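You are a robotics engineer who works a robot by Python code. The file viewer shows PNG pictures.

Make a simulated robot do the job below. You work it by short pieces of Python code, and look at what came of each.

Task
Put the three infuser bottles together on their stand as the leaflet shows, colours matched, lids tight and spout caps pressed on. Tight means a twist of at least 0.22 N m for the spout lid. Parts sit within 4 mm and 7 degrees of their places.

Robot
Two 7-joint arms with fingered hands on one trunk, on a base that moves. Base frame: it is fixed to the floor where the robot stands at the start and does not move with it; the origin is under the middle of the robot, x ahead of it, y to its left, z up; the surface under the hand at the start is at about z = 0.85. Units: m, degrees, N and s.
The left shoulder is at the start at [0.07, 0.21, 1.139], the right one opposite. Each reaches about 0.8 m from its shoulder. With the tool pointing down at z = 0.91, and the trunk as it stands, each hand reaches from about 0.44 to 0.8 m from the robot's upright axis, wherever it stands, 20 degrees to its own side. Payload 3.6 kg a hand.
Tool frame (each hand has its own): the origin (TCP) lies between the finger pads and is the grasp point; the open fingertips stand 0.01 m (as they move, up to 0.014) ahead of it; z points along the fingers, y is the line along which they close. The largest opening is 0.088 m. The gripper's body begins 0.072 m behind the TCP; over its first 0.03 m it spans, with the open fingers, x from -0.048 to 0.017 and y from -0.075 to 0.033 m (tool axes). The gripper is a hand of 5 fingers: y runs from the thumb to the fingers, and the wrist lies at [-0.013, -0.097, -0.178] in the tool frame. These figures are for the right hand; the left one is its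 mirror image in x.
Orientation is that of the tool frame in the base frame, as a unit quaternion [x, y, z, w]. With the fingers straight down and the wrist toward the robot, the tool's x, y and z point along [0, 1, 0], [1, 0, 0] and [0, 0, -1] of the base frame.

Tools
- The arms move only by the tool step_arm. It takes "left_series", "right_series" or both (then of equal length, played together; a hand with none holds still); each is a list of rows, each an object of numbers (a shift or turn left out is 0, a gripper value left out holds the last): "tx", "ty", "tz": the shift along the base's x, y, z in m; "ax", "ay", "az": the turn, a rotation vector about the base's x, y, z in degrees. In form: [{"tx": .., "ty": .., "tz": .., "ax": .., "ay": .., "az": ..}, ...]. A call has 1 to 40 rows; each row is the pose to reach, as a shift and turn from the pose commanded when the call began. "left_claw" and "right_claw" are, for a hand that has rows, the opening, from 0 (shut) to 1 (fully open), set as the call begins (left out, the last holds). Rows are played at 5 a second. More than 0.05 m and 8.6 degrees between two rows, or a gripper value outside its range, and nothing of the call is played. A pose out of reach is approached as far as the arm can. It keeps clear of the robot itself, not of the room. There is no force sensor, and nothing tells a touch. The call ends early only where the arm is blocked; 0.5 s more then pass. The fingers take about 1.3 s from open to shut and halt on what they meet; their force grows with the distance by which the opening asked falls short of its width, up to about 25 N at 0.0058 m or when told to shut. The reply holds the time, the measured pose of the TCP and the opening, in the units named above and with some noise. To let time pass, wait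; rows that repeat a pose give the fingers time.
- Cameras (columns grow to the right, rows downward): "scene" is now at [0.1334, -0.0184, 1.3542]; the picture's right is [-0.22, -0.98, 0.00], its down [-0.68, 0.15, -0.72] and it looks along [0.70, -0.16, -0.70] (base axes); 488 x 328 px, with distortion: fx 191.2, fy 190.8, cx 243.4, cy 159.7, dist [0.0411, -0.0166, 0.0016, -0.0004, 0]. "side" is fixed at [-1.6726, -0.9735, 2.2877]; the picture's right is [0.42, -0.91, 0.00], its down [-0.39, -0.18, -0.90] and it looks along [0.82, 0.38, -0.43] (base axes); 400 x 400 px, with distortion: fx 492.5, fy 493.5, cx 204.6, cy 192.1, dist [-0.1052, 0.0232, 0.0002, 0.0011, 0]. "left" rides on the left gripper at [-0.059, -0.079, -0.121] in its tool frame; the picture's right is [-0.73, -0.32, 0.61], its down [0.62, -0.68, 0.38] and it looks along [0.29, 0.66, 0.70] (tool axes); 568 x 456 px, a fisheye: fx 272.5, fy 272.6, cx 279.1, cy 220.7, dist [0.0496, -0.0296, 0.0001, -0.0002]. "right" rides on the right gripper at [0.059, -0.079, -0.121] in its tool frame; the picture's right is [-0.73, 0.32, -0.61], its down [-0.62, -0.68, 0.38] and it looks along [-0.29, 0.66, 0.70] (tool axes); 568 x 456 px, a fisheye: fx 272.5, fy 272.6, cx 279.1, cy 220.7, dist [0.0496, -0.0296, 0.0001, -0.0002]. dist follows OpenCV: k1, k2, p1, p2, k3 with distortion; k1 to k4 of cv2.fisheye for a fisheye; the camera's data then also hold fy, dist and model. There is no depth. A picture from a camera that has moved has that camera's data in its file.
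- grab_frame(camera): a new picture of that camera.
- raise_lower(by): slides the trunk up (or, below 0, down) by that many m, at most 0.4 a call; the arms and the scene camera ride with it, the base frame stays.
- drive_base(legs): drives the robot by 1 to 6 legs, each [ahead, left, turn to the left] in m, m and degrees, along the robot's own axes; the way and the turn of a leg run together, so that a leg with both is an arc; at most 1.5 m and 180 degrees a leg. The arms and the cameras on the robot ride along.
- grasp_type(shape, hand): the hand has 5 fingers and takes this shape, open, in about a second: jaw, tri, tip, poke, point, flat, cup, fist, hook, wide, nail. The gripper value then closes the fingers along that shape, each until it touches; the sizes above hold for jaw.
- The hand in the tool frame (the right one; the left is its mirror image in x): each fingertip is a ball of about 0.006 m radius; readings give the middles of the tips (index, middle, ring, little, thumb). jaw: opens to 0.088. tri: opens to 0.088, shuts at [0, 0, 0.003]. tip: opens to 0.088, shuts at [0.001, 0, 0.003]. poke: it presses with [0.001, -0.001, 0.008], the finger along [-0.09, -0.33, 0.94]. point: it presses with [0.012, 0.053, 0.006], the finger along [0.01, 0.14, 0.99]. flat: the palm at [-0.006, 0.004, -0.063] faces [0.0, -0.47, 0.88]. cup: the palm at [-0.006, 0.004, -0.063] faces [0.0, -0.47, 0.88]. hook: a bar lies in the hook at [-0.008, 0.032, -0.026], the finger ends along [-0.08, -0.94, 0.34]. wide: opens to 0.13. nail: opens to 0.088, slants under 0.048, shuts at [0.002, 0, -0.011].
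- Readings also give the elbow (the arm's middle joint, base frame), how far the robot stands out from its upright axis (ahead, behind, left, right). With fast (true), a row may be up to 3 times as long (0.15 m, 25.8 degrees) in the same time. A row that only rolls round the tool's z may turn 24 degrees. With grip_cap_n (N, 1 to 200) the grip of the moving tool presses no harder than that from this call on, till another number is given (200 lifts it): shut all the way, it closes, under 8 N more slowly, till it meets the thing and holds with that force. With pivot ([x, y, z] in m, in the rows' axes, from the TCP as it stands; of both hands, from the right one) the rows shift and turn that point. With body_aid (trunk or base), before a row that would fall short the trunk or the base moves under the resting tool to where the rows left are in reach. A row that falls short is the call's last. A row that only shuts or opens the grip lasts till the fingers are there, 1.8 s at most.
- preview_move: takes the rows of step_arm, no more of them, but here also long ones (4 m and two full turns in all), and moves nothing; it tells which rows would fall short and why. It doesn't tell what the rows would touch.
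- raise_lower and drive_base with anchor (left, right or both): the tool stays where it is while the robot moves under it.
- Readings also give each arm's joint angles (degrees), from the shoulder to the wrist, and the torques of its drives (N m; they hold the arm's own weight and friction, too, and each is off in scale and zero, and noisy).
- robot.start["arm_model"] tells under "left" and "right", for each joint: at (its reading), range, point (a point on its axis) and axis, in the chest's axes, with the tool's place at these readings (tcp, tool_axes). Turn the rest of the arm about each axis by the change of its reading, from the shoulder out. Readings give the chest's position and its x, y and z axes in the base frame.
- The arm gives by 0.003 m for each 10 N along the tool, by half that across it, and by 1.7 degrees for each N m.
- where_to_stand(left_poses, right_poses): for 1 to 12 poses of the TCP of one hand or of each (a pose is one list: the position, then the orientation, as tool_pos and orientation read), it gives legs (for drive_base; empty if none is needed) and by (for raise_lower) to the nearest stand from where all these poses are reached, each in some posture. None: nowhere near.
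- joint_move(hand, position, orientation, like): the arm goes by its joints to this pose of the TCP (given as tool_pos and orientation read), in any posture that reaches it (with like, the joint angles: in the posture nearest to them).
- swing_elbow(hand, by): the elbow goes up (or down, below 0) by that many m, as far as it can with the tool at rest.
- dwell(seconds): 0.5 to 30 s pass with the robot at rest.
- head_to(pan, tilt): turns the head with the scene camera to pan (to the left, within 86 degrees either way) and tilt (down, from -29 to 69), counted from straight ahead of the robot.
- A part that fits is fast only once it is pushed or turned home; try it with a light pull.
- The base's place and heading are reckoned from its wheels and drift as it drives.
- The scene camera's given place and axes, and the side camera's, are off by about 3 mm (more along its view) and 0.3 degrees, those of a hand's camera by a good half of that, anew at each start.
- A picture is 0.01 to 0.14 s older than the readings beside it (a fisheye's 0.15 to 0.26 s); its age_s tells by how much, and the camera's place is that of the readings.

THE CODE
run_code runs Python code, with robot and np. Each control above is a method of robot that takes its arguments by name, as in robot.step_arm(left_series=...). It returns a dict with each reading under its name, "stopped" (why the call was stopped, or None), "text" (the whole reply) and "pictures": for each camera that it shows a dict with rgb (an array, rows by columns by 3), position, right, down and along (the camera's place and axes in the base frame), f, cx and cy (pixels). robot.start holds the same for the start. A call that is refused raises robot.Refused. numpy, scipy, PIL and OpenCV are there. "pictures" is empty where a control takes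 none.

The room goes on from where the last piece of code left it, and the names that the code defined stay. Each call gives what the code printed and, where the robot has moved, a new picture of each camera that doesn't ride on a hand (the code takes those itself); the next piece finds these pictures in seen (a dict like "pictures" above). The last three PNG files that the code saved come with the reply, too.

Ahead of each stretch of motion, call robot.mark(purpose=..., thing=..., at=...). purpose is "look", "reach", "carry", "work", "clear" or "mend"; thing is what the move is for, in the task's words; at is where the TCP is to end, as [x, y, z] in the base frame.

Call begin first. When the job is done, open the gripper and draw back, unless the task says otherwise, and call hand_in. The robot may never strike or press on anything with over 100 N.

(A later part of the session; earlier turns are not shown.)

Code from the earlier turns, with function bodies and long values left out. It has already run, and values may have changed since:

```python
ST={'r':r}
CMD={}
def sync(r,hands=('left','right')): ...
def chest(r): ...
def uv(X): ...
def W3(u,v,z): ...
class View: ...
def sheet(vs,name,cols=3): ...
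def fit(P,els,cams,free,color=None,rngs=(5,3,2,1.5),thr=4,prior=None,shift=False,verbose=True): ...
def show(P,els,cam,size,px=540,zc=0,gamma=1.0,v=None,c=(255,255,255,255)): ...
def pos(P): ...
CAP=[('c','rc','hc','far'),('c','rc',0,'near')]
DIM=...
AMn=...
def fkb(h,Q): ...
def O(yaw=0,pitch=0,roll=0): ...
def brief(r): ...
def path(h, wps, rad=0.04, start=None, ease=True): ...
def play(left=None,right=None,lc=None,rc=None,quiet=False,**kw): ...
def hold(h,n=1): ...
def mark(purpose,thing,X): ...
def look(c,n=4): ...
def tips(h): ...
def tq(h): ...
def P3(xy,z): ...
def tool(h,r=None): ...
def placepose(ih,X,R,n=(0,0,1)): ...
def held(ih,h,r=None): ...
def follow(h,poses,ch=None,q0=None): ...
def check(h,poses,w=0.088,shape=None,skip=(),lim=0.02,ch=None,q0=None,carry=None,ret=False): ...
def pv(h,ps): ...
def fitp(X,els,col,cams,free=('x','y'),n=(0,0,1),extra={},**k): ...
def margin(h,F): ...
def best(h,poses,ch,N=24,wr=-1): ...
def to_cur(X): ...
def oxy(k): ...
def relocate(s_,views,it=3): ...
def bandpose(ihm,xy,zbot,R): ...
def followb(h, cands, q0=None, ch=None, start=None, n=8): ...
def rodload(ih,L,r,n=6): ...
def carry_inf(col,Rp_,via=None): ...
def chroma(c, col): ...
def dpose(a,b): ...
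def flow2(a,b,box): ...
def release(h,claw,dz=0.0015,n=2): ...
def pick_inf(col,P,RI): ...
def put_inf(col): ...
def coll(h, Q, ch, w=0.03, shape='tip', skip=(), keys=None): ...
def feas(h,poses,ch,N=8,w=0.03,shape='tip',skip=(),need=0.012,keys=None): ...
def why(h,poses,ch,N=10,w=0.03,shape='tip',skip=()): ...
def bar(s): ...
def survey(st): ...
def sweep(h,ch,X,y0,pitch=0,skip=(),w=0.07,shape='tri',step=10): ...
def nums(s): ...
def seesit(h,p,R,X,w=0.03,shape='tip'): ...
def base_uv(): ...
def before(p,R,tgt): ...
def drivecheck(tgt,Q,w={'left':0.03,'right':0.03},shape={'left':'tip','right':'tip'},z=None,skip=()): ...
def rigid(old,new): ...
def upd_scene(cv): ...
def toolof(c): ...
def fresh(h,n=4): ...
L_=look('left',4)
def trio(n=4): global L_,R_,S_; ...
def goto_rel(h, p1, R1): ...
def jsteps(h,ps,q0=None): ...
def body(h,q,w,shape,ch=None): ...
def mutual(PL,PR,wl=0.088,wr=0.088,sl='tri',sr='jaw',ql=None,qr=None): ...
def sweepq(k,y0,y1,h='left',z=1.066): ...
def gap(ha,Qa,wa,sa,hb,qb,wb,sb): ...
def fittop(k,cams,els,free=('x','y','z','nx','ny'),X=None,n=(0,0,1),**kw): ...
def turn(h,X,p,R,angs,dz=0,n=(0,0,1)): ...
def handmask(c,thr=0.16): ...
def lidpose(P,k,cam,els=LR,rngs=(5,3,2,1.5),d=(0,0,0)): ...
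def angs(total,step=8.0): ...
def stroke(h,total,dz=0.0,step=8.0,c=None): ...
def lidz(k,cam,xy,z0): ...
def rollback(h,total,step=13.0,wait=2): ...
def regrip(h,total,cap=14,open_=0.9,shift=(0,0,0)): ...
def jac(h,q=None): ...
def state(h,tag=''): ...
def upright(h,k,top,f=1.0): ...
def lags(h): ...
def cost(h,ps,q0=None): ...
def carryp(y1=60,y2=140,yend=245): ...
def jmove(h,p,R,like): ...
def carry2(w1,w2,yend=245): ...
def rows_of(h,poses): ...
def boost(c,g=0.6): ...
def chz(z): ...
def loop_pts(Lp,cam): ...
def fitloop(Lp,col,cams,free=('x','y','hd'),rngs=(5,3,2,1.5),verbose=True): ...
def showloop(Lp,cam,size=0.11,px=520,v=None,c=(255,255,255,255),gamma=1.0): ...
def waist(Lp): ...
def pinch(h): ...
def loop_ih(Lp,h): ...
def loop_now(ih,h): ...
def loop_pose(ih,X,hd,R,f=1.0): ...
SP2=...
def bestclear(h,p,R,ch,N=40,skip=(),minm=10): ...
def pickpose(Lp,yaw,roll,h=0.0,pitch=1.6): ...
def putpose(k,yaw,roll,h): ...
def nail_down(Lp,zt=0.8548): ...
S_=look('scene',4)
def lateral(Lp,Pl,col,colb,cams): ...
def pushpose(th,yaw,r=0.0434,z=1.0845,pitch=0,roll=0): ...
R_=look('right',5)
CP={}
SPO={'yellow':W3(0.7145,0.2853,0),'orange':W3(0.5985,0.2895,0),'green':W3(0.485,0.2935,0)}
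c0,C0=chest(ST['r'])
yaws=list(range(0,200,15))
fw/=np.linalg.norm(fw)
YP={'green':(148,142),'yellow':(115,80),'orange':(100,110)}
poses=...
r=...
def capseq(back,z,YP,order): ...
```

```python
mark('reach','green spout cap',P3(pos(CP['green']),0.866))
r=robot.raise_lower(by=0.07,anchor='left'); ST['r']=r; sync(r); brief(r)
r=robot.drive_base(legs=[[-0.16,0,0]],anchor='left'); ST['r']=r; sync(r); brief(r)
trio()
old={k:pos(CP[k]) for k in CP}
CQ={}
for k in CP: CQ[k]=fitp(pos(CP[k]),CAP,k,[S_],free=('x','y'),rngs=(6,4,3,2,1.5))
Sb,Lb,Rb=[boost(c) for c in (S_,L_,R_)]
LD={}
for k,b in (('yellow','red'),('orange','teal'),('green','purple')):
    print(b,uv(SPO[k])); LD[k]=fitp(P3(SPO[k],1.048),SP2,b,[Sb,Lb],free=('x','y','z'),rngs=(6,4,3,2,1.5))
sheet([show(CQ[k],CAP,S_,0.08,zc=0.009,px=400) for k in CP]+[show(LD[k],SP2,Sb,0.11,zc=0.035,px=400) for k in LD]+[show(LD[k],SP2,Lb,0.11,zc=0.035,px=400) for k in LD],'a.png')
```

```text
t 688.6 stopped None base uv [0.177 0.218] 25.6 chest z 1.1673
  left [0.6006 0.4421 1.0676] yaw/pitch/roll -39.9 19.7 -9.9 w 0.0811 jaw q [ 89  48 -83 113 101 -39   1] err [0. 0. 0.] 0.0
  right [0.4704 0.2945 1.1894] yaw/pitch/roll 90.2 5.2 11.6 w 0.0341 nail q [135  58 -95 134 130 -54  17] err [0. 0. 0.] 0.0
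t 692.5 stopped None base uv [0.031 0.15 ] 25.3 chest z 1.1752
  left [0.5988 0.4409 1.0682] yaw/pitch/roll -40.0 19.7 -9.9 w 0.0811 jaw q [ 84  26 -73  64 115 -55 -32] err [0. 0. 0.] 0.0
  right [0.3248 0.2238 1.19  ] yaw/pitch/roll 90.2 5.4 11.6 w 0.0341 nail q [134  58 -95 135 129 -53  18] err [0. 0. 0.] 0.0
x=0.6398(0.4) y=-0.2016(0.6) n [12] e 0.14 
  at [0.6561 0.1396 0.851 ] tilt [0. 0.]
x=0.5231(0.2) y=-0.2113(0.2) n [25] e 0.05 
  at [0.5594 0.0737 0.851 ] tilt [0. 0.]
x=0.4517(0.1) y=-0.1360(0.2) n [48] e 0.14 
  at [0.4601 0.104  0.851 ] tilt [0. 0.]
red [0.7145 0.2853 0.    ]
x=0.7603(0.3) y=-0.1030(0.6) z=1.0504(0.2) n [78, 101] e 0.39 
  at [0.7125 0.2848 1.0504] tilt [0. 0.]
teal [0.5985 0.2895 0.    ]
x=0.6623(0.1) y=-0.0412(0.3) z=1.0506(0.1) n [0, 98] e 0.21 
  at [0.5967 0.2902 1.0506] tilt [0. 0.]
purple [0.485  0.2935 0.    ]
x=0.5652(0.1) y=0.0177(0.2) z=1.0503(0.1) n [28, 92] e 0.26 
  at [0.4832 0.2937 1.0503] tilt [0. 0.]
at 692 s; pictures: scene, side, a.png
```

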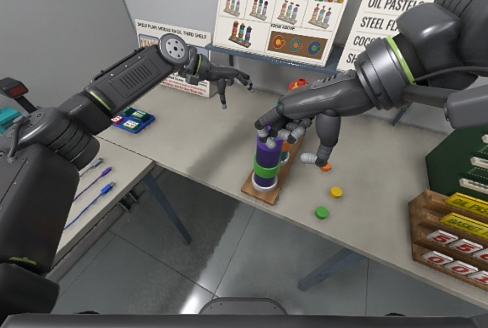

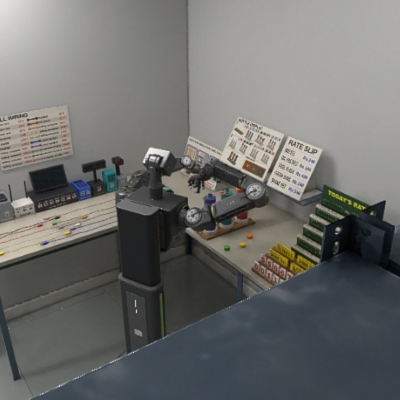

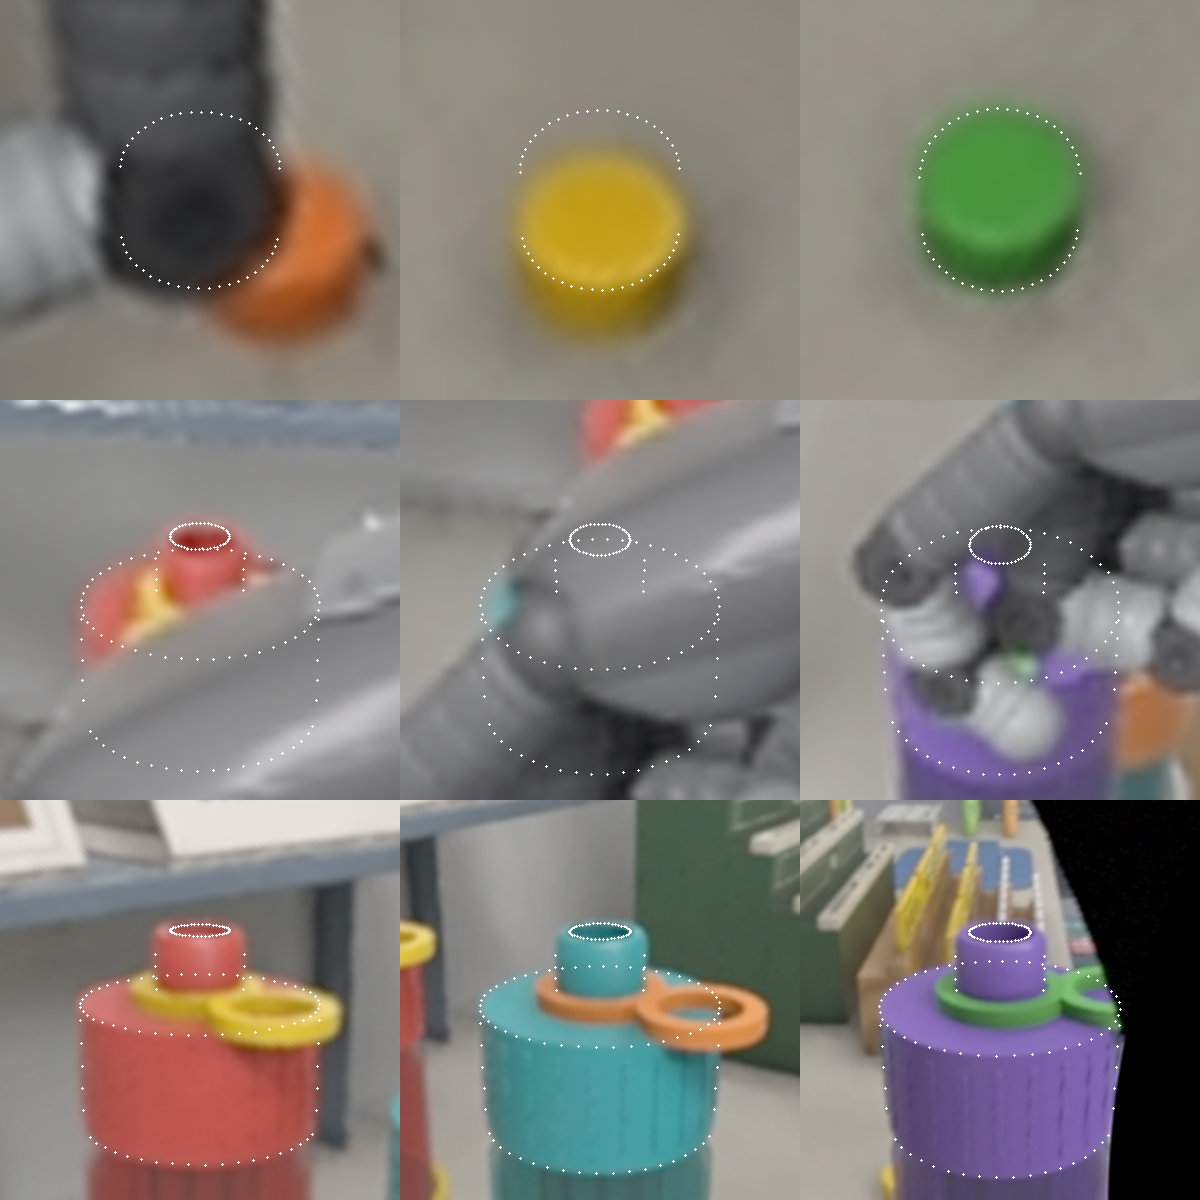

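```python
CQ['yellow']=fitp(pos(CP['yellow'])+W3(-0.0015,-0.002,0),CAP,'yellow',[S_],free=('x','y'),rngs=(2.5,2,1.5))
CQ['orange']=dict(CP['orange'])
r=robot.grasp_type(shape='tri',hand='right'); ST['r']=r; print(r['right_fingertips'])
X=pos(CQ['green']); YA=120
ps=path('right',[(W3(0.43,0.14,1.10),O(106,2,5)),(P3(X,0.95),O(YA)),(P3(X,0.892),O(YA),0.025)],rad=0.05)
print(cost('right',ps)); check('right',ps,w=0.07,shape='tri',lim=0.05,skip=('table',)); print(pv('right',ps))
```

```text
x=0.5141(0.1) y=-0.2024(0.2) n [48] e 0.06 
  at [0.5471 0.077  0.851 ] tilt [0. 0.]
[[0.0069, 0.0484, 0.003], [-0.0075, 0.0442, 0.003], [-0.0214, -0.0059, -0.0468], [-0.0309, -0.006, -0.0517], [0.0013, -0.049, 0.0022]]
(np.float64(12.172771319153808), 9, 11, [94, 74, -116, 119, 116, -50, -67])
right 11 rows; ik fails [] q end [94, 74, -116, 119, 116, -50, -67] | cap_green:tip 25@10
every row is in reach
at 694 s; pictures: scene, side
```

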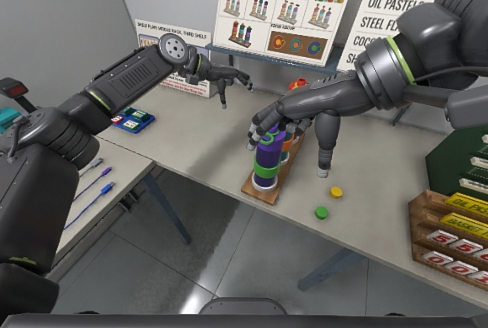

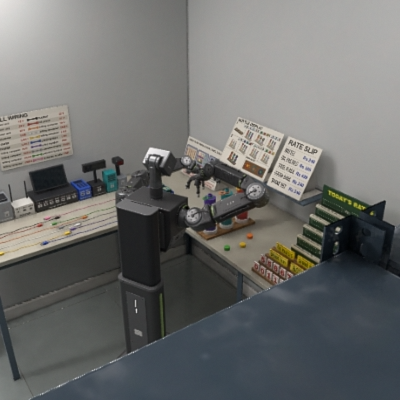

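```python
play(right=ps,rc=0.6,grip_cap_n=25); fresh('right'); trio()
print(ST['r']['right_fingertips'])
Rb=boost(R_)
cg=fitp(pos(CQ['green']),CAP,'green',[R_],free=('x','y'),rngs=(12,8,4,2,1.5))
cg2=fitp(pos(cg),CAP,'green',[R_],free=('x','y','z'),rngs=(4,2,1.5))
cg3=fitp(pos(cg),CAP,'green',[S_,R_],free=('x','y','z'),rngs=(3,2,1.5))
sheet([show(cg,CAP,S_,0.12,zc=0.015),show(cg,CAP,R_,0.12,zc=0.015)],'a.png')
```

```text
t 699.8 stopped None base uv [0.031 0.15 ] 25.3 chest z 1.1788
  left [0.5991 0.4406 1.0685] yaw/pitch/roll -40.1 19.7 -10.0 w 0.0811 jaw q [ 84  26 -73  65 115 -54 -32] err [ 0.3 -0.3  0.3] 0.2
  right [0.4568 0.1048 0.892 ] yaw/pitch/roll 120.0 -0.2 -0.1 w 0.0525 tri q [  91   75 -112  120  114  -50  -65] err [-3.3  0.8  0. ] 0.3
[[0.0068, 0.0321, 0.0031], [-0.0081, 0.0311, 0.0019], [-0.0214, -0.0059, -0.0468], [-0.0309, -0.006, -0.0517], [-0.0001, -0.0333, 0.0024]]
x=0.4530(0.1) y=-0.1381(0.1) n [45] e 0.27 
  at [0.4623 0.1029 0.851 ] tilt [0. 0.]
x=0.4523(0.1) y=-0.1394(0.1) z=0.8532(0.2) n [44] e 0.13 
  at [0.4623 0.1014 0.8532] tilt [0. 0.]
x=0.4527(0.1) y=-0.1386(0.2) z=0.8519(0.3) n [44, 45] e 0.24 
  at [0.4623 0.1023 0.8519] tilt [0. 0.]
at 700 s; pictures: scene, side, a.png
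```

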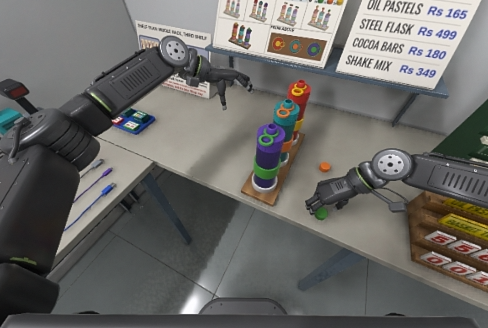

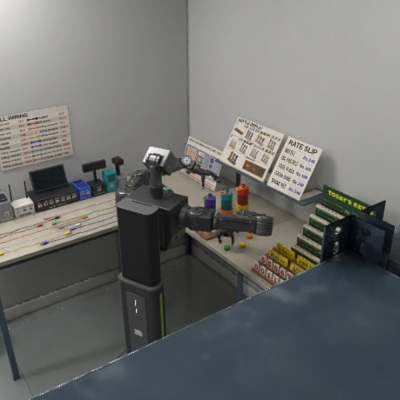

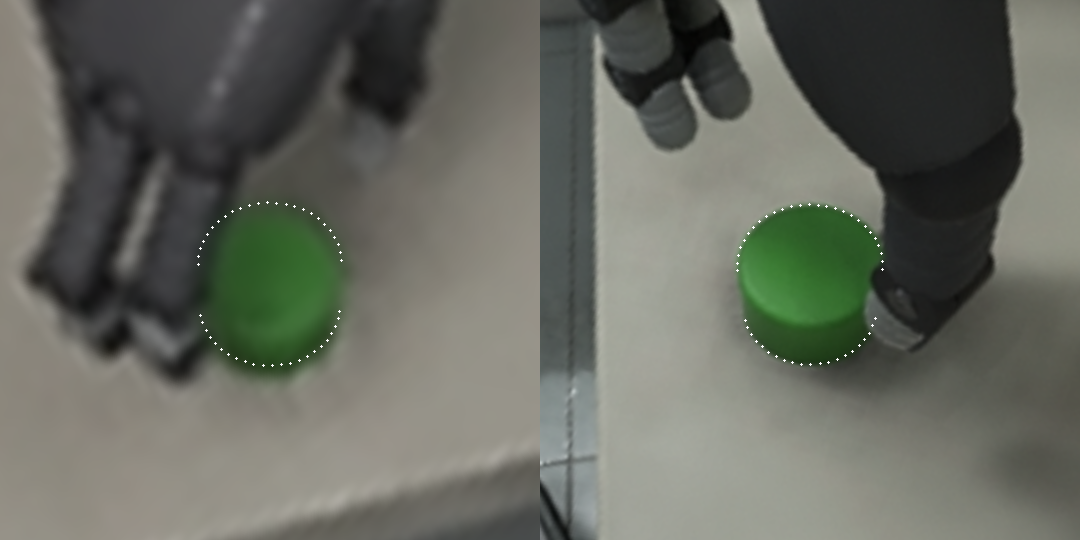

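```python
Sb,Lb=boost(S_),boost(L_)
for k,b in (('yellow','red'),('orange','teal'),('green','purple')):
    LD[k]=fitp(pos(LD[k]),SP2,b,[Sb,Lb],free=('x','y','z'),rngs=(3,2,1.5))
CQ['orange']=fitp(pos(CP['orange'])+W3(-0.0015,-0.002,0),CAP,'orange',[S_],free=('x','y'),rngs=(2.5,2,1.5))
X=pos(cg3); T=P3(X,0.8648)+W3(0.0015,-0.0003,0)
play(right=path('right',[(P3(T,0.88),O(YA),0.012),(T,O(YA),0.010)],rad=0.005)); fresh('right')
R_=look('right',4)
cg=fitp(pos(cg3),CAP,'green',[R_],free=('x','y','z'),rngs=(6,4,2,1.5))
p,R=tool('right'); print('cap in tool',R.inv().apply(pos(cg)-p).round(4))
sheet([show(cg,CAP,R_,0.10,zc=0.012)],'a.png')
```

```text
x=0.7597(0.2) y=-0.1036(0.3) z=1.0501(0.1) n [120, 99] e 0.26 
  at [0.7123 0.2839 1.0501] tilt [0. 0.]
x=0.6615(0.1) y=-0.0436(0.2) z=1.0496(0.1) n [114, 99] e 0.30 
  at [0.5972 0.2878 1.0496] tilt [0. 0.]
x=0.5638(0.1) y=0.0160(0.1) z=1.0494(0.1) n [121, 96] e 0.22 
  at [0.4828 0.2915 1.0494] tilt [0. 0.]
x=0.6185(0.2) y=-0.2052(0.2) n [48] e 0.04 
  at [0.6393 0.126  0.851 ] tilt [0. 0.]
t 701.0 stopped None base uv [0.031 0.15 ] 25.3 chest z 1.1788
  left [0.5991 0.4406 1.0685] yaw/pitch/roll -40.1 19.7 -10.0 w 0.0811 jaw q [ 84  26 -73  65 115 -54 -32] err [ 0.3 -0.3  0.3] 0.2
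  right [0.462  0.1031 0.8654] yaw/pitch/roll 120.1 -0.2 0.0 w 0.0525 tri q [  87   73 -113  117  114  -47  -69] err [-1.7  1.1  0.6] 0.2
x=0.4525(0.1) y=-0.1393(0.1) z=0.8515(0.2) n [45] e 0.16 
  at [0.4624 0.1016 0.8515] tilt [0. 0.]
cap in tool [ 0.0012 -0.0022  0.0153]
at 701 s; pictures: scene, side, a.png
```

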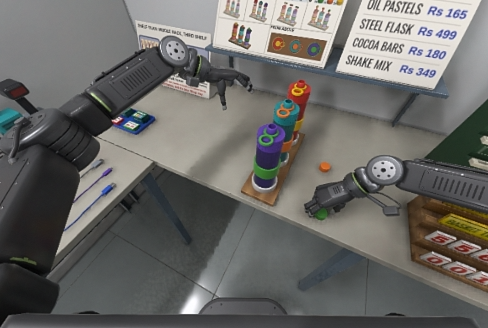

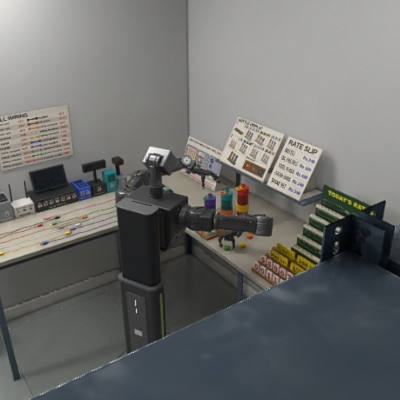

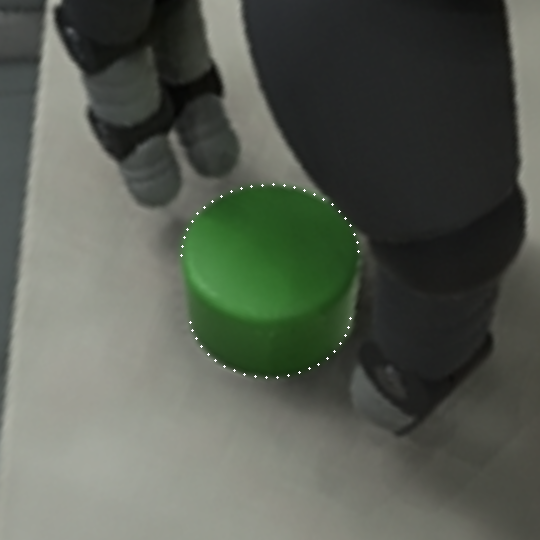

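```python
play(right=hold('right',3),rc=0,grip_cap_n=20); fresh('right'); print(ST['r']['right_fingertips'])
R_=look('right',4)
cg=fitp(pos(cg),CAP,'green',[R_],free=('x','y','z'),rngs=(8,4,2,1.5))
cgt=fitp(pos(cg),CAP,'green',[R_],free=('x','y','z','nx','ny'),rngs=(3,2,1.5))
p,R=tool('right'); print('cap in tool',R.inv().apply(pos(cg)-p).round(4))
sheet([show(cg,CAP,R_,0.10,zc=0.012),show(cgt,CAP,R_,0.10,zc=0.012)],'a.png')
```

```text
t 703.5 stopped None base uv [0.031 0.15 ] 25.3 chest z 1.1788
  left [0.5991 0.4406 1.0685] yaw/pitch/roll -40.1 19.7 -10.0 w 0.0811 jaw q [ 84  26 -73  65 115 -54 -32] err [ 0.3 -0.3  0.3] 0.2
  right [0.462  0.1031 0.8654] yaw/pitch/roll 120.0 -0.2 0.0 w 0.0232 tri q [  87   73 -113  117  114  -47  -69] err [-1.7  1.1  0.6] 0.2
[[0.008, 0.0183, 0.0032], [-0.0073, 0.0175, 0.0027], [-0.0206, -0.0062, -0.0539], [-0.0298, -0.0064, -0.0575], [0.0001, -0.0203, 0.0028]]
x=0.4521(0.1) y=-0.1399(0.3) z=0.8529(0.4) n [38] e 0.21 
  at [0.4624 0.1009 0.8529] tilt [0. 0.]
x=0.4527(0.1) y=-0.1391(0.3) z=0.8527(0.3) nx=-0.0793(19.0) ny=-0.0891(36.7) n [37] e 0.16 
  at [0.4625 0.1018 0.8527] tilt [-1.4 -6.6]
cap in tool [ 0.0016 -0.0028  0.0138]
at 703 s; pictures: scene, side, a.png
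```

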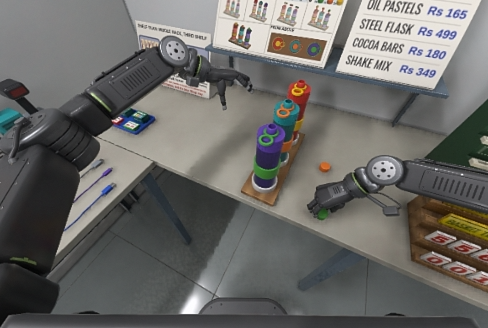

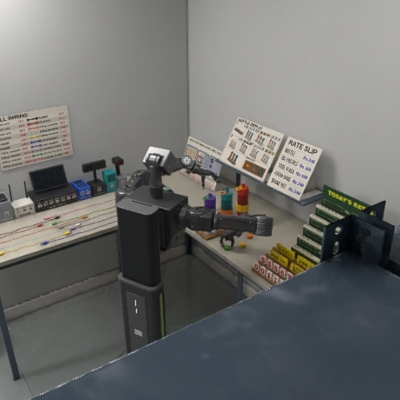

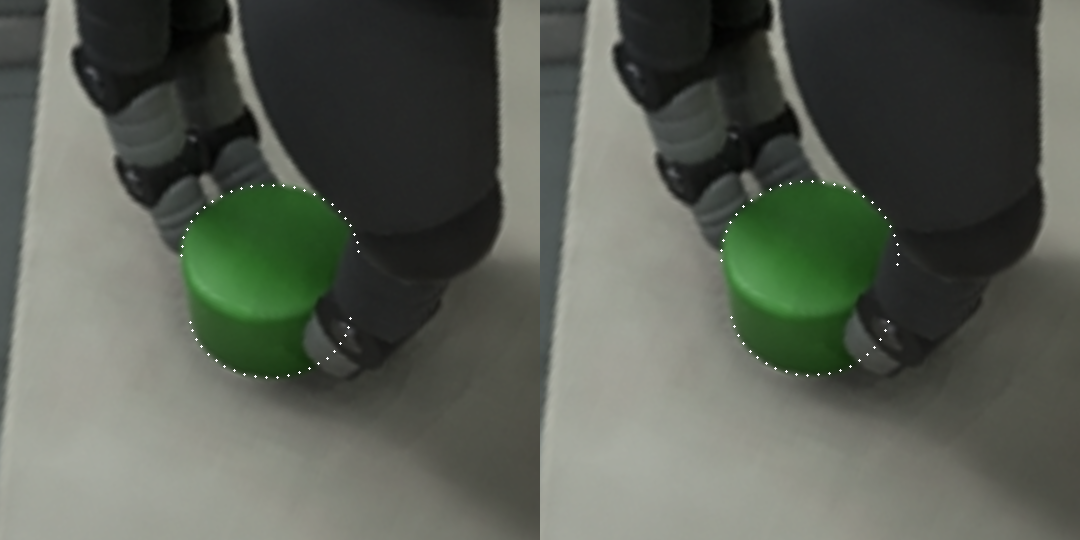

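```python
def tipcircle(h='right'):
    T=tips(h)[[0,1,4]]; A=2*(T[1:,:2]-T[0,:2]); b=(T[1:,:2]**2).sum(1)-(T[0,:2]**2).sum(); c=np.linalg.solve(A,b); return c,np.linalg.norm(T[0,:2]-c)
print(tipcircle())
ihC=(np.array([0.0013,-0.0012,0.0146]),np.array([0,0,-1.0]))
Y=pos(LD['green']); YB=100
pT,RT=placepose(ihC,P3(Y,1.113),O(YB))
p0,R0c=CMD['right']
wps=[(p0+[0,0,0.05],R0c,0.025),(P3(p0*0.7+pT*0.3+W3(0.01,0,0),1.135),O(108)),(pT+[0,0,0.014],RT,0.035),(pT,RT,0.012)]
ps=path('right',wps,rad=0.04); print(cost('right',ps))
check('right',ps,w=0.03,shape='tri',lim=0.04,skip=('table','cap_green'),carry=(np.array([[0,0,0.006]]),np.array([0.017]))); print(pv('right',ps))
```

```text
(array([ 0.0013, -0.0004]), np.float64(0.019897759728399973))
(np.float64(5.829895560685159), 12, 14, [115, 44, -99, 105, 119, -58, -17])
right 14 rows; ik fails [] q end [115, 44, -99, 105, 119, -58, -17] | purple.spout:load 3@13, purple.lid:load 23@13, purple.neck:load 39@13
every row is in reach
at 703 s; pictures: scene, side
```

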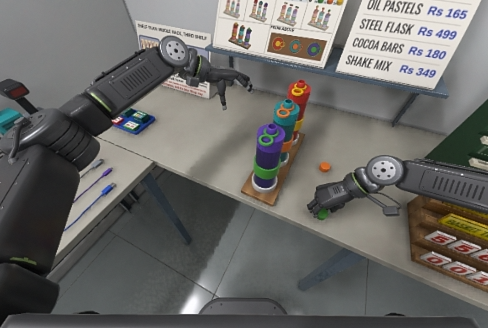

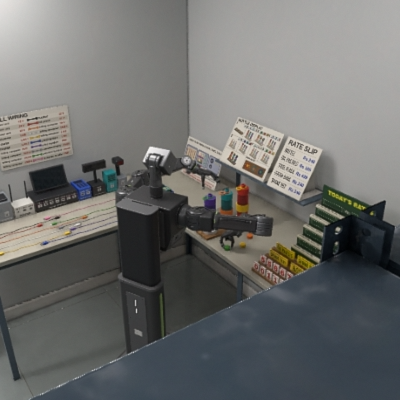

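```python
mark('carry','green spout cap',pT-[0,0,0.012])
play(right=ps); fresh('right'); trio()
Sb,Lb,Rb=[boost(c) for c in (S_,L_,R_)]
CAP2=CAP+[('l','rc',0.002,0.015,4)]
Xc,nc=held(ihC,'right'); print('pred',uv(Xc))
cg=fitp(Xc,CAP2,'green',[Sb,Lb,Rb],free=('x','y','z'),rngs=(5,3,2,1.5))
for c in (Sb,Lb,Rb):
    print(c['name']); a=fitp(pos(cg),CAP2,'green',[c],free=('x','y'),rngs=(3,2,1.5)); q=fitp(pos(LD['green']),SP2,'purple',[c],free=('x','y'),rngs=(4,3,2,1.5))
vs=[]
for c in (Sb,Lb,Rb):
    v=View(c,P3(Y,1.105),0.10,520); show(LD['green'],SP2,c,0.09,v=v); show(cg,CAP2,c,0.09,v=v,c=(255,255,0,255)); vs.append(v)
sheet(vs,'a.png')
```

```text
t 707.7 stopped None base uv [0.031 0.15 ] 25.3 chest z 1.1772
  left [0.5989 0.4412 1.0685] yaw/pitch/roll -40.0 19.8 -9.9 w 0.0811 jaw q [ 84  26 -73  65 115 -54 -32] err [0.1 0.3 0.3] 0.1
  right [0.4809 0.2946 1.1282] yaw/pitch/roll 100.3 -0.2 -0.3 w 0.0224 tri q [115  44 -98 106 119 -58 -16] err [-3.   1.6  0.6] 0.4
pred [0.4797 0.2935 1.1133]
x=0.5613(0.2) y=0.0183(0.2) z=1.1136(0.2) n [52, 22, 34] e 0.43 
  at [0.4795 0.2923 1.1136] tilt [0. 0.]
scene
x=0.5614(0.1) y=0.0200(0.1) n [53] e 0.09 
  at [0.4788 0.2938 1.1136] tilt [0. 0.]
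x=0.5619(0.2) y=0.0163(0.2) n [67] e 0.18 
  at [0.481  0.2909 1.0494] tilt [0. 0.]
left
x=0.5606(0.2) y=0.0181(0.2) n [24] e 0.22 
  at [0.479  0.2918 1.1136] tilt [0. 0.]
x=0.5637(0.1) y=0.0161(0.1) n [83] e 0.27 
  at [0.4827 0.2916 1.0494] tilt [0. 0.]
right
x=0.5614(0.1) y=0.0178(0.1) n [34] e 0.27 
  at [0.4798 0.292  1.1136] tilt [0. 0.]
x=0.5630(0.1) y=0.0139(0.1) n [38] e 0.28 
  at [0.4832 0.2894 1.0494] tilt [0. 0.]
at 708 s; pictures: scene, side, a.png
```

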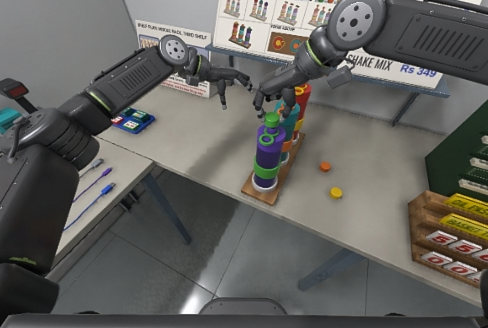

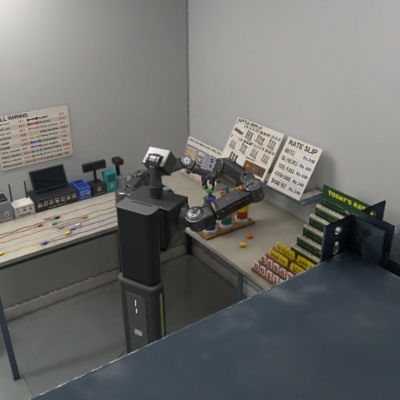

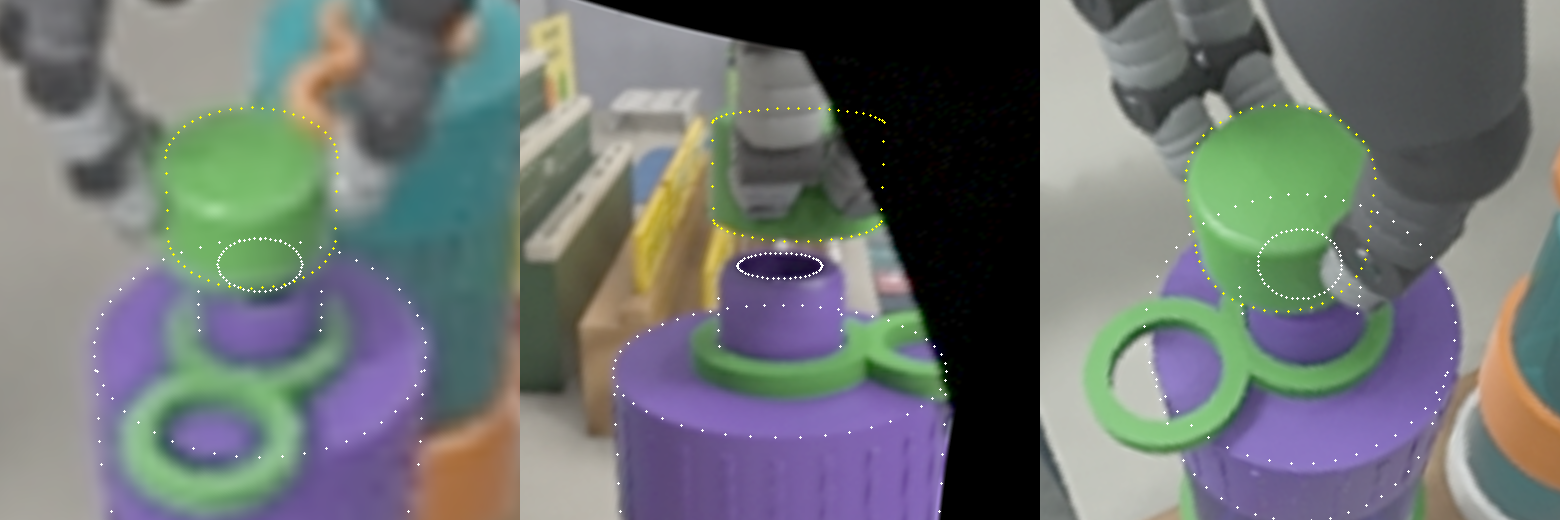

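```python
def capoff(Pc,Pl,ccol,bcol,cams,verbose=True):
    A=[];b=[];dz=[]
    for c in cams:
        d=pos(Pl)-c['position']; d[2]=0; d/=np.linalg.norm(d); r=np.array([d[1],-d[0],0])
        a=fit(Pc,CAP2,[c],['x','y'],ccol,rngs=(3,2,1.5),verbose=False); q=fit(Pl,SP2,[c],['x','y'],bcol,rngs=(4,3,2,1.5),verbose=False)
        def bear(X): v=X-c['position']; return (v@r)/(v@d)
        D=(pos(Pl)-c['position'])@d; off=(bear(pos(a))-bear(pos(q)))*D
        if verbose: print('  ',c['name'],'axis',uv(r)[:2].round(2),'offset %.1f mm'%(off*1000),'n',a['_n'],q['_n'])
        A.append(uv(r)[:2]); b.append(off)
    s=np.linalg.lstsq(np.array(A),np.array(b),rcond=None)[0]; print('  cap minus spout',(s*1000).round(1)); return s
def capview(k,b,ih,name='a.png',free=('x','y','z')):
    global Sb,Lb,Rb
    fresh('right'); trio(); Sb,Lb,Rb=[boost(c) for c in (S_,L_,R_)]
    Xc,nc=held(ih,'right'); print('pred',uv(Xc))
    P=fitp(Xc,CAP2,k,[Sb,Lb,Rb],free=free,rngs=(5,3,2,1.5)); Q=fitp(pos(LD[k]),SP2,b,[Sb,Lb],free=('x','y','z'),rngs=(4,3,2,1.5))
    print('  cap bottom over lid top %.1f mm'%((P['z']-Q['z']-DIM['hl'])*1000))
    s=capoff(P,Q,k,b,[Sb,Lb,Rb]); vs=[]
    for c in (Sb,Lb,Rb):
        v=View(c,P3(pos(Q),1.10),0.10,520); show(Q,SP2,c,0.09,v=v); show(P,CAP2,c,0.09,v=v,c=(255,255,0,255)); vs.append(v)
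    sheet(vs,name); return P,Q,s
s=capoff(cg,LD['green'],'green','purple',[Sb,Lb,Rb])
p0,R0c=CMD['right']; d=W3(-s[0]*0.85,-s[1]*0.85,1.1065-1.1136)
play(right=path('right',[(p0+d*[1,1,0.5],R0c,0.004),(p0+d,R0c,0.003)],rad=0.001))
cg,ql,s=capview('green','purple',ihC)
```

```text
scene axis [ 0.25 -0.97] offset -3.4 mm n [53] [67]
   left axis [-1.   -0.02] offset 3.7 mm n [24] [83]
   right axis [ 0.89 -0.46] offset -4.2 mm n [34] [38]
  cap minus spout [-3.6  2.5]
t 708.9 stopped None base uv [0.031 0.15 ] 25.3 chest z 1.1799
  left [0.5989 0.4413 1.0684] yaw/pitch/roll -40.0 19.8 -9.9 w 0.0811 jaw q [ 84  26 -73  65 115 -54 -32] err [0.1 0.4 0.2] 0.1
  right [0.4846 0.2913 1.1215] yaw/pitch/roll 100.3 -0.2 -0.3 w 0.0212 tri q [ 115   44 -100  106  119  -57  -17] err [-2.4  0.5  1. ] 0.4
pred [0.4846 0.291  1.1067]
x=0.5644(0.1) y=0.0139(0.1) z=1.1064(0.1) n [48, 16, 33] e 0.34 
  at [0.4844 0.29   1.1064] tilt [0. 0.]
x=0.5635(0.1) y=0.0158(0.1) z=1.0484(0.1) n [61, 50] e 0.22 
  at [0.4827 0.2912 1.0484] tilt [0. 0.]
  cap bottom over lid top 23.5 mm
   scene axis [ 0.25 -0.97] offset 1.1 mm n [53] [61]
   left axis [-1.   -0.01] offset -0.4 mm n [22] [51]
   right axis [ 0.91 -0.41] offset 0.3 mm n [32] [34]
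  cap minus spout [ 0.2 -0.9]
at 709 s; pictures: scene, side, a.png
```

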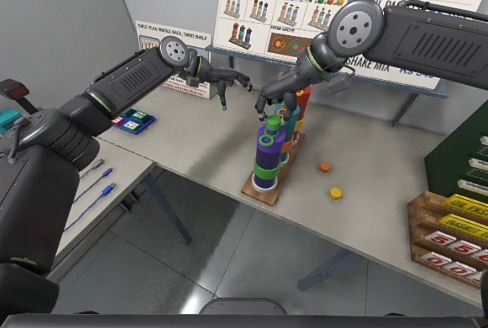

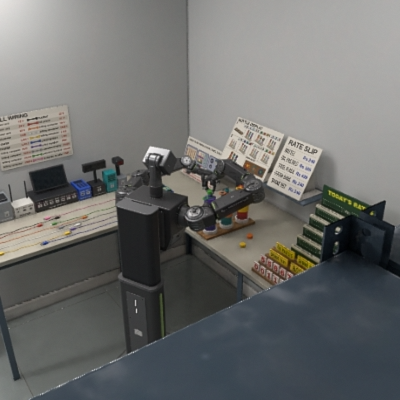

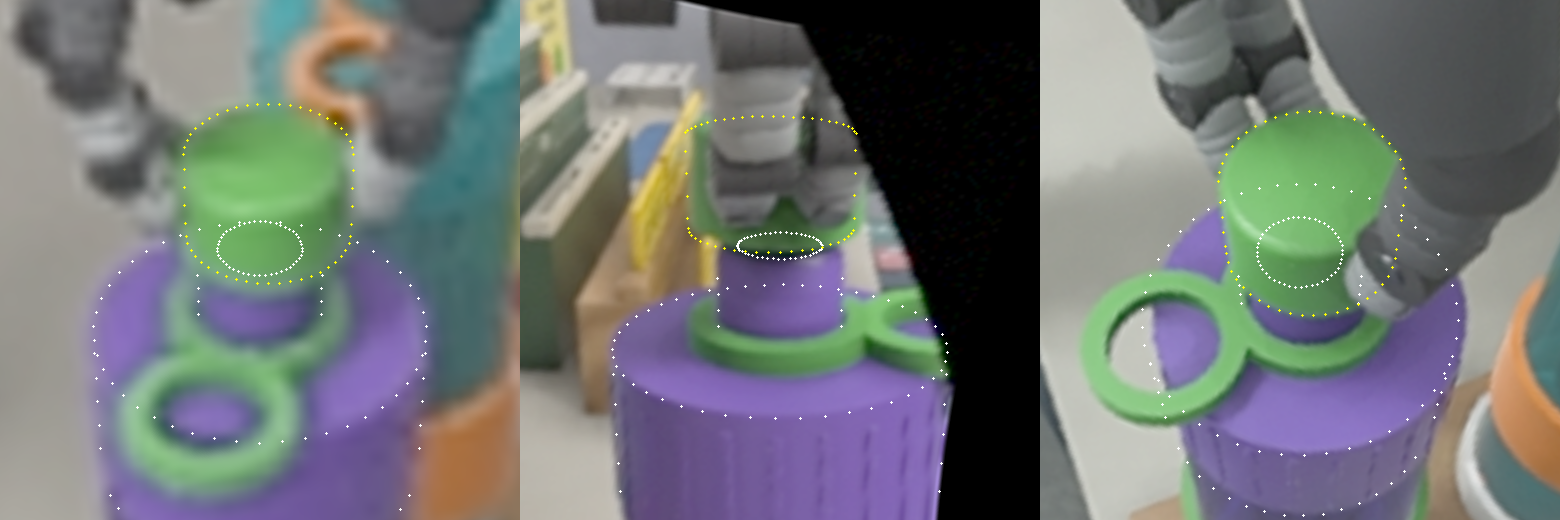

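```python
def forcez(dt,h='right'):
    q=np.array(ST['r'][h+'_joint angles'],float); c,C=chest(ST['r']); J=[]
    for i in range(7):
        e=np.zeros(7); e[i]=0.01; J.append(C@(fkb(h,(q+e)[None])[0][0]-fkb(h,q[None])[0][0])/np.radians(0.01))
    return uv(np.linalg.lstsq(np.array(J),-dt,rcond=None)[0]).round(1)
mark('work','green spout cap',CMD['right'][0]-[0,0,0.02])
p0,R0c=CMD['right']; t0=tq('right').copy(); e0=tool('right')[0]-p0
d=W3(-0.0001,0.0005,-0.013)
play(right=path('right',[(p0+d*[1,1,0.2],R0c,0.004),(p0+d,R0c,0.004)],rad=0.001))
print('force',forcez(tq('right')-t0),ST['r']['right_fingertips'])
cg,ql,s=capview('green','purple',ihC); print('give',uv(tool('right')[0]-CMD['right'][0]-e0)*1000)
```

```text
t 710.3 stopped None base uv [0.031 0.15 ] 25.3 chest z 1.1799
  left [0.5989 0.4413 1.0685] yaw/pitch/roll -40.0 19.8 -9.9 w 0.0811 jaw q [ 84  26 -73  65 115 -54 -32] err [0.1 0.4 0.3] 0.1
  right [0.4831 0.291  1.1074] yaw/pitch/roll 100.3 -0.2 -0.3 w 0.0212 tri q [ 114   45 -100  107  117  -56  -16] err [-3.8 -0.3 -0.1] 0.4
force [ 0.3  3.  -0.6] [[0.0072, 0.018, 0.0035], [-0.0081, 0.0157, 0.0033], [-0.0215, -0.0043, -0.0551], [-0.0313, -0.0048, -0.0584], [-0.0005, -0.0204, 0.002]]
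pred [0.4836 0.289  1.094 ]
x=0.5623(0.2) y=0.0123(0.3) z=1.0944(0.3) n [39, 15, 34] e 0.51 
  at [0.4834 0.2876 1.0944] tilt [0. 0.]
x=0.5631(0.2) y=0.0155(0.3) z=1.0490(0.2) n [45, 33] e 0.30 
  at [0.4824 0.2908 1.049 ] tilt [0. 0.]
  cap bottom over lid top 10.9 mm
   scene axis [ 0.25 -0.97] offset -0.3 mm n [49] [48]
   left axis [-1.   -0.01] offset -0.2 mm n [17] [33]
   right axis [ 0.91 -0.41] offset -0.6 mm n [34] [32]
  cap minus spout [-0.1  0.4]
give [-0.8619 -2.5244  0.3503]
at 710 s; pictures: scene, side, a.png
```

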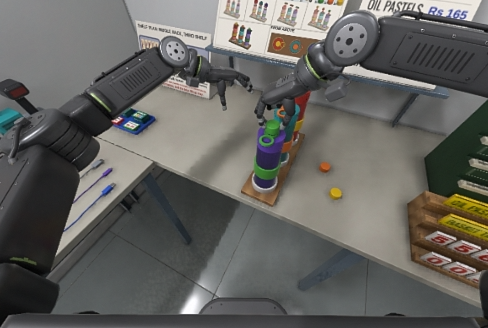

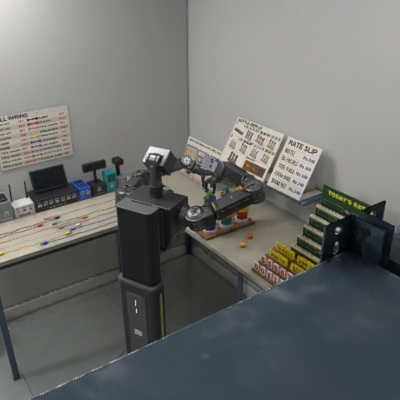

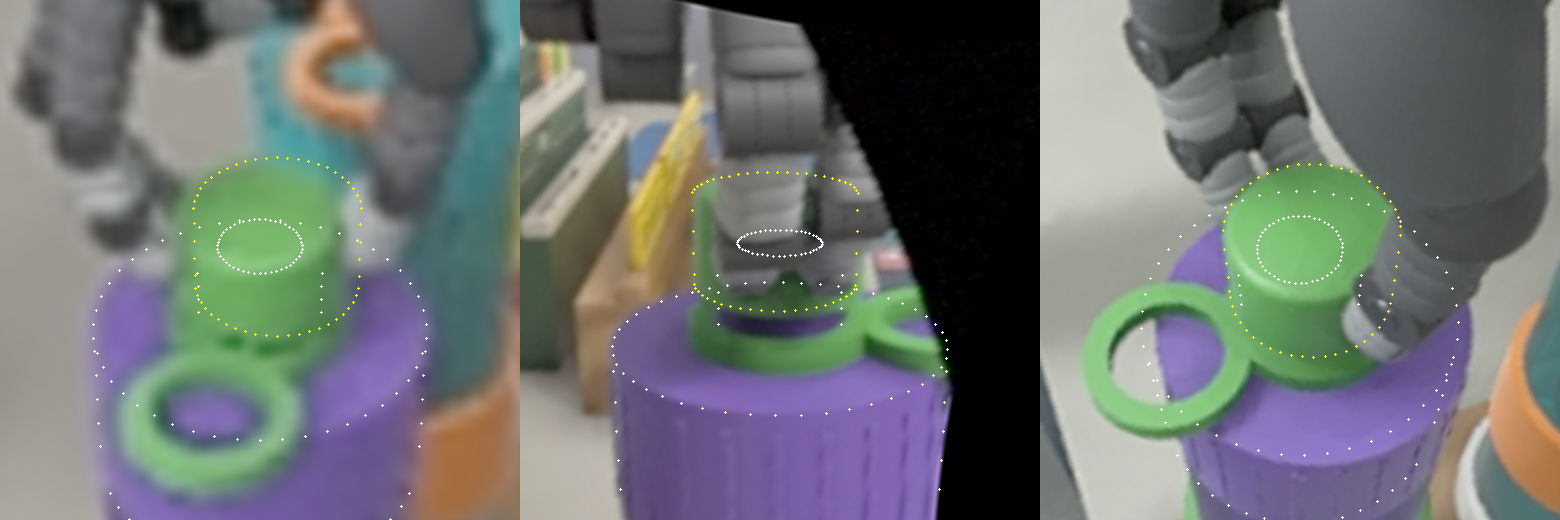

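```python
p0,R0c=CMD['right']; t0=tq('right').copy(); z0=ST['r']['right_tool_pos'][2]
d=W3(0,0.0003,-0.010)
play(right=path('right',[(p0+d,R0c,0.003)])+[(p0+d,R0c)],grip_cap_n=25)
print('force',forcez(tq('right')-t0),(tq('right')-t0).round(2),ST['r']['right_fingertips'])
cg,ql,s=capview('green','purple',ihC); print('moved',(tool('right')[0][2]-z0)*1000)
```

```text
t 711.5 stopped None base uv [0.031 0.15 ] 25.3 chest z 1.1802
  left [0.5981 0.4421 1.0682] yaw/pitch/roll -40.0 19.8 -9.9 w 0.0811 jaw q [ 84  26 -73  65 115 -54 -33] err [-0.7  1.2  0. ] 0.1
  right [0.4833 0.2931 1.1036] yaw/pitch/roll 100.2 0.2 -0.3 w 0.0209 tri q [ 113   45 -100  108  116  -55  -16] err [-3.5  1.5  6.1] 0.4
force [ 0.1 -0.8  9.3] [-3.55 -0.96 -3.43  0.92 -0.29 -1.   -0.1 ] [[0.0077, 0.0155, 0.0022], [-0.007, 0.0158, 0.0029], [-0.0215, -0.0043, -0.0551], [-0.0313, -0.0048, -0.0584], [-0.002, -0.0195, 0.0021]]
pred [0.4826 0.2917 1.0884]
x=0.5640(0.2) y=0.0153(0.2) z=1.0880(0.2) n [43, 24, 35] e 0.46 
  at [0.4833 0.2911 1.088 ] tilt [0. 0.]
x=0.5633(0.1) y=0.0159(0.2) z=1.0487(0.1) n [44, 32] e 0.23 
  at [0.4824 0.2913 1.0487] tilt [0. 0.]
  cap bottom over lid top 4.8 mm
   scene axis [ 0.25 -0.97] offset -0.3 mm n [41] [42]
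   left axis [-1.   -0.02] offset 0.3 mm n [24] [32]
   right axis [ 0.9  -0.43] offset -0.4 mm n [36] [34]
  cap minus spout [-0.3  0.3]
moved -5.675023808356938
at 712 s; pictures: scene, side, a.png
```

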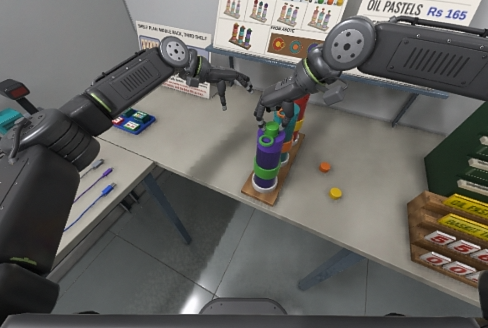

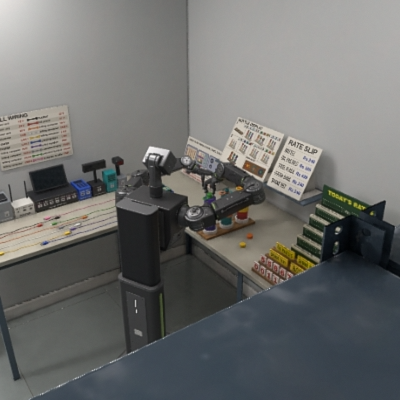

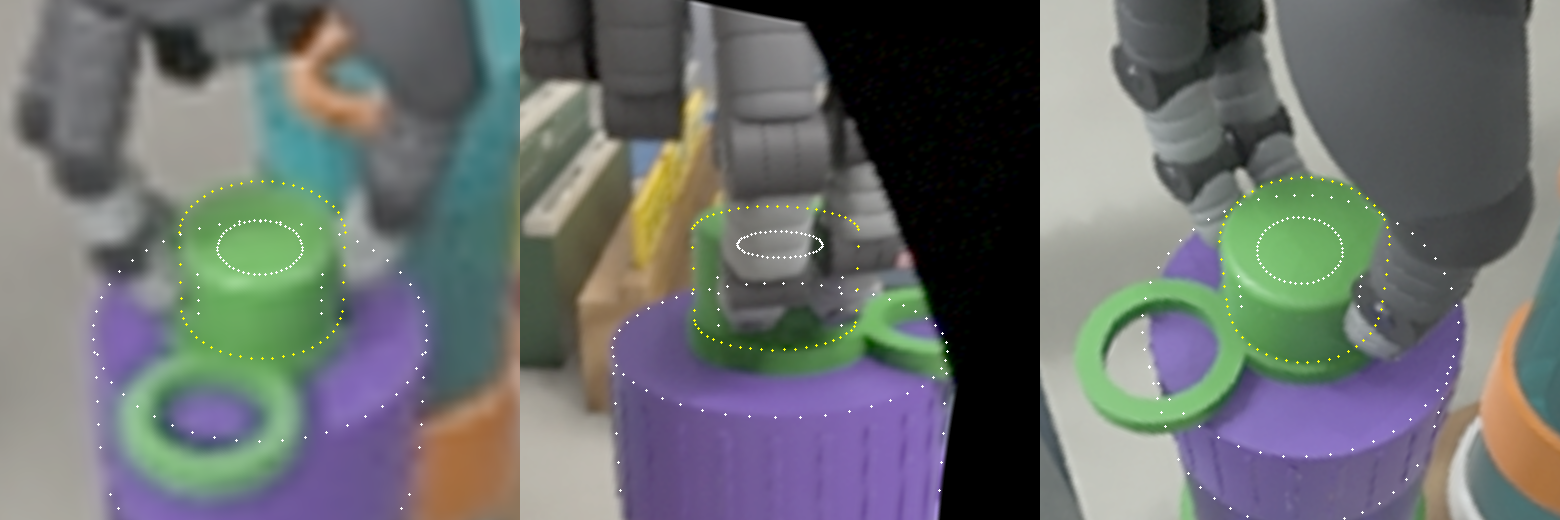

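```python
p0,R0c=CMD['right']
d=W3(0,0,-0.0045)
play(right=path('right',[(p0+d,R0c,0.0025)])+[(p0+d,R0c)])
print('force',forcez(tq('right')-t0),(tq('right')-t0).round(2),ST['r']['right_fingertips'])
cg,ql,s=capview('green','purple',ihC); print('moved',(tool('right')[0][2]-z0)*1000)
```

```text
t 712.5 stopped None base uv [0.031 0.15 ] 25.3 chest z 1.1805
  left [0.5978 0.442  1.0683] yaw/pitch/roll -40.0 19.8 -9.9 w 0.0811 jaw q [ 83  26 -73  64 115 -54 -33] err [-1.   1.   0.1] 0.1
  right [0.4831 0.2929 1.1004] yaw/pitch/roll 100.3 0.3 -0.4 w 0.021 tri q [ 113   45 -100  108  116  -55  -16] err [-3.8  1.2  7.4] 0.6
force [ 0.9 -1.9 18.2] [-6.59 -2.39 -7.08  2.01 -0.4  -1.93 -0.08] [[0.0077, 0.0155, 0.0022], [-0.007, 0.0158, 0.0029], [-0.0215, -0.0043, -0.0551], [-0.0313, -0.0048, -0.0584], [-0.002, -0.0195, 0.0021]]
pred [0.483  0.2923 1.0871]
x=0.5639(0.1) y=0.0152(0.1) z=1.0881(0.1) n [42, 22, 38] e 0.36 
  at [0.4833 0.2909 1.0881] tilt [0. 0.]
x=0.5637(0.1) y=0.0161(0.2) z=1.0476(0.1) n [43, 31] e 0.21 
  at [0.4827 0.2916 1.0476] tilt [0. 0.]
  cap bottom over lid top 6.0 mm
   scene axis [ 0.25 -0.97] offset -0.2 mm n [42] [43]
   left axis [-1.   -0.01] offset 0.0 mm n [22] [33]
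   right axis [ 0.9  -0.43] offset -0.5 mm n [38] [29]
  cap minus spout [-0.2  0.2]
moved -6.918025835587205
at 713 s; pictures: scene, side, a.png
```

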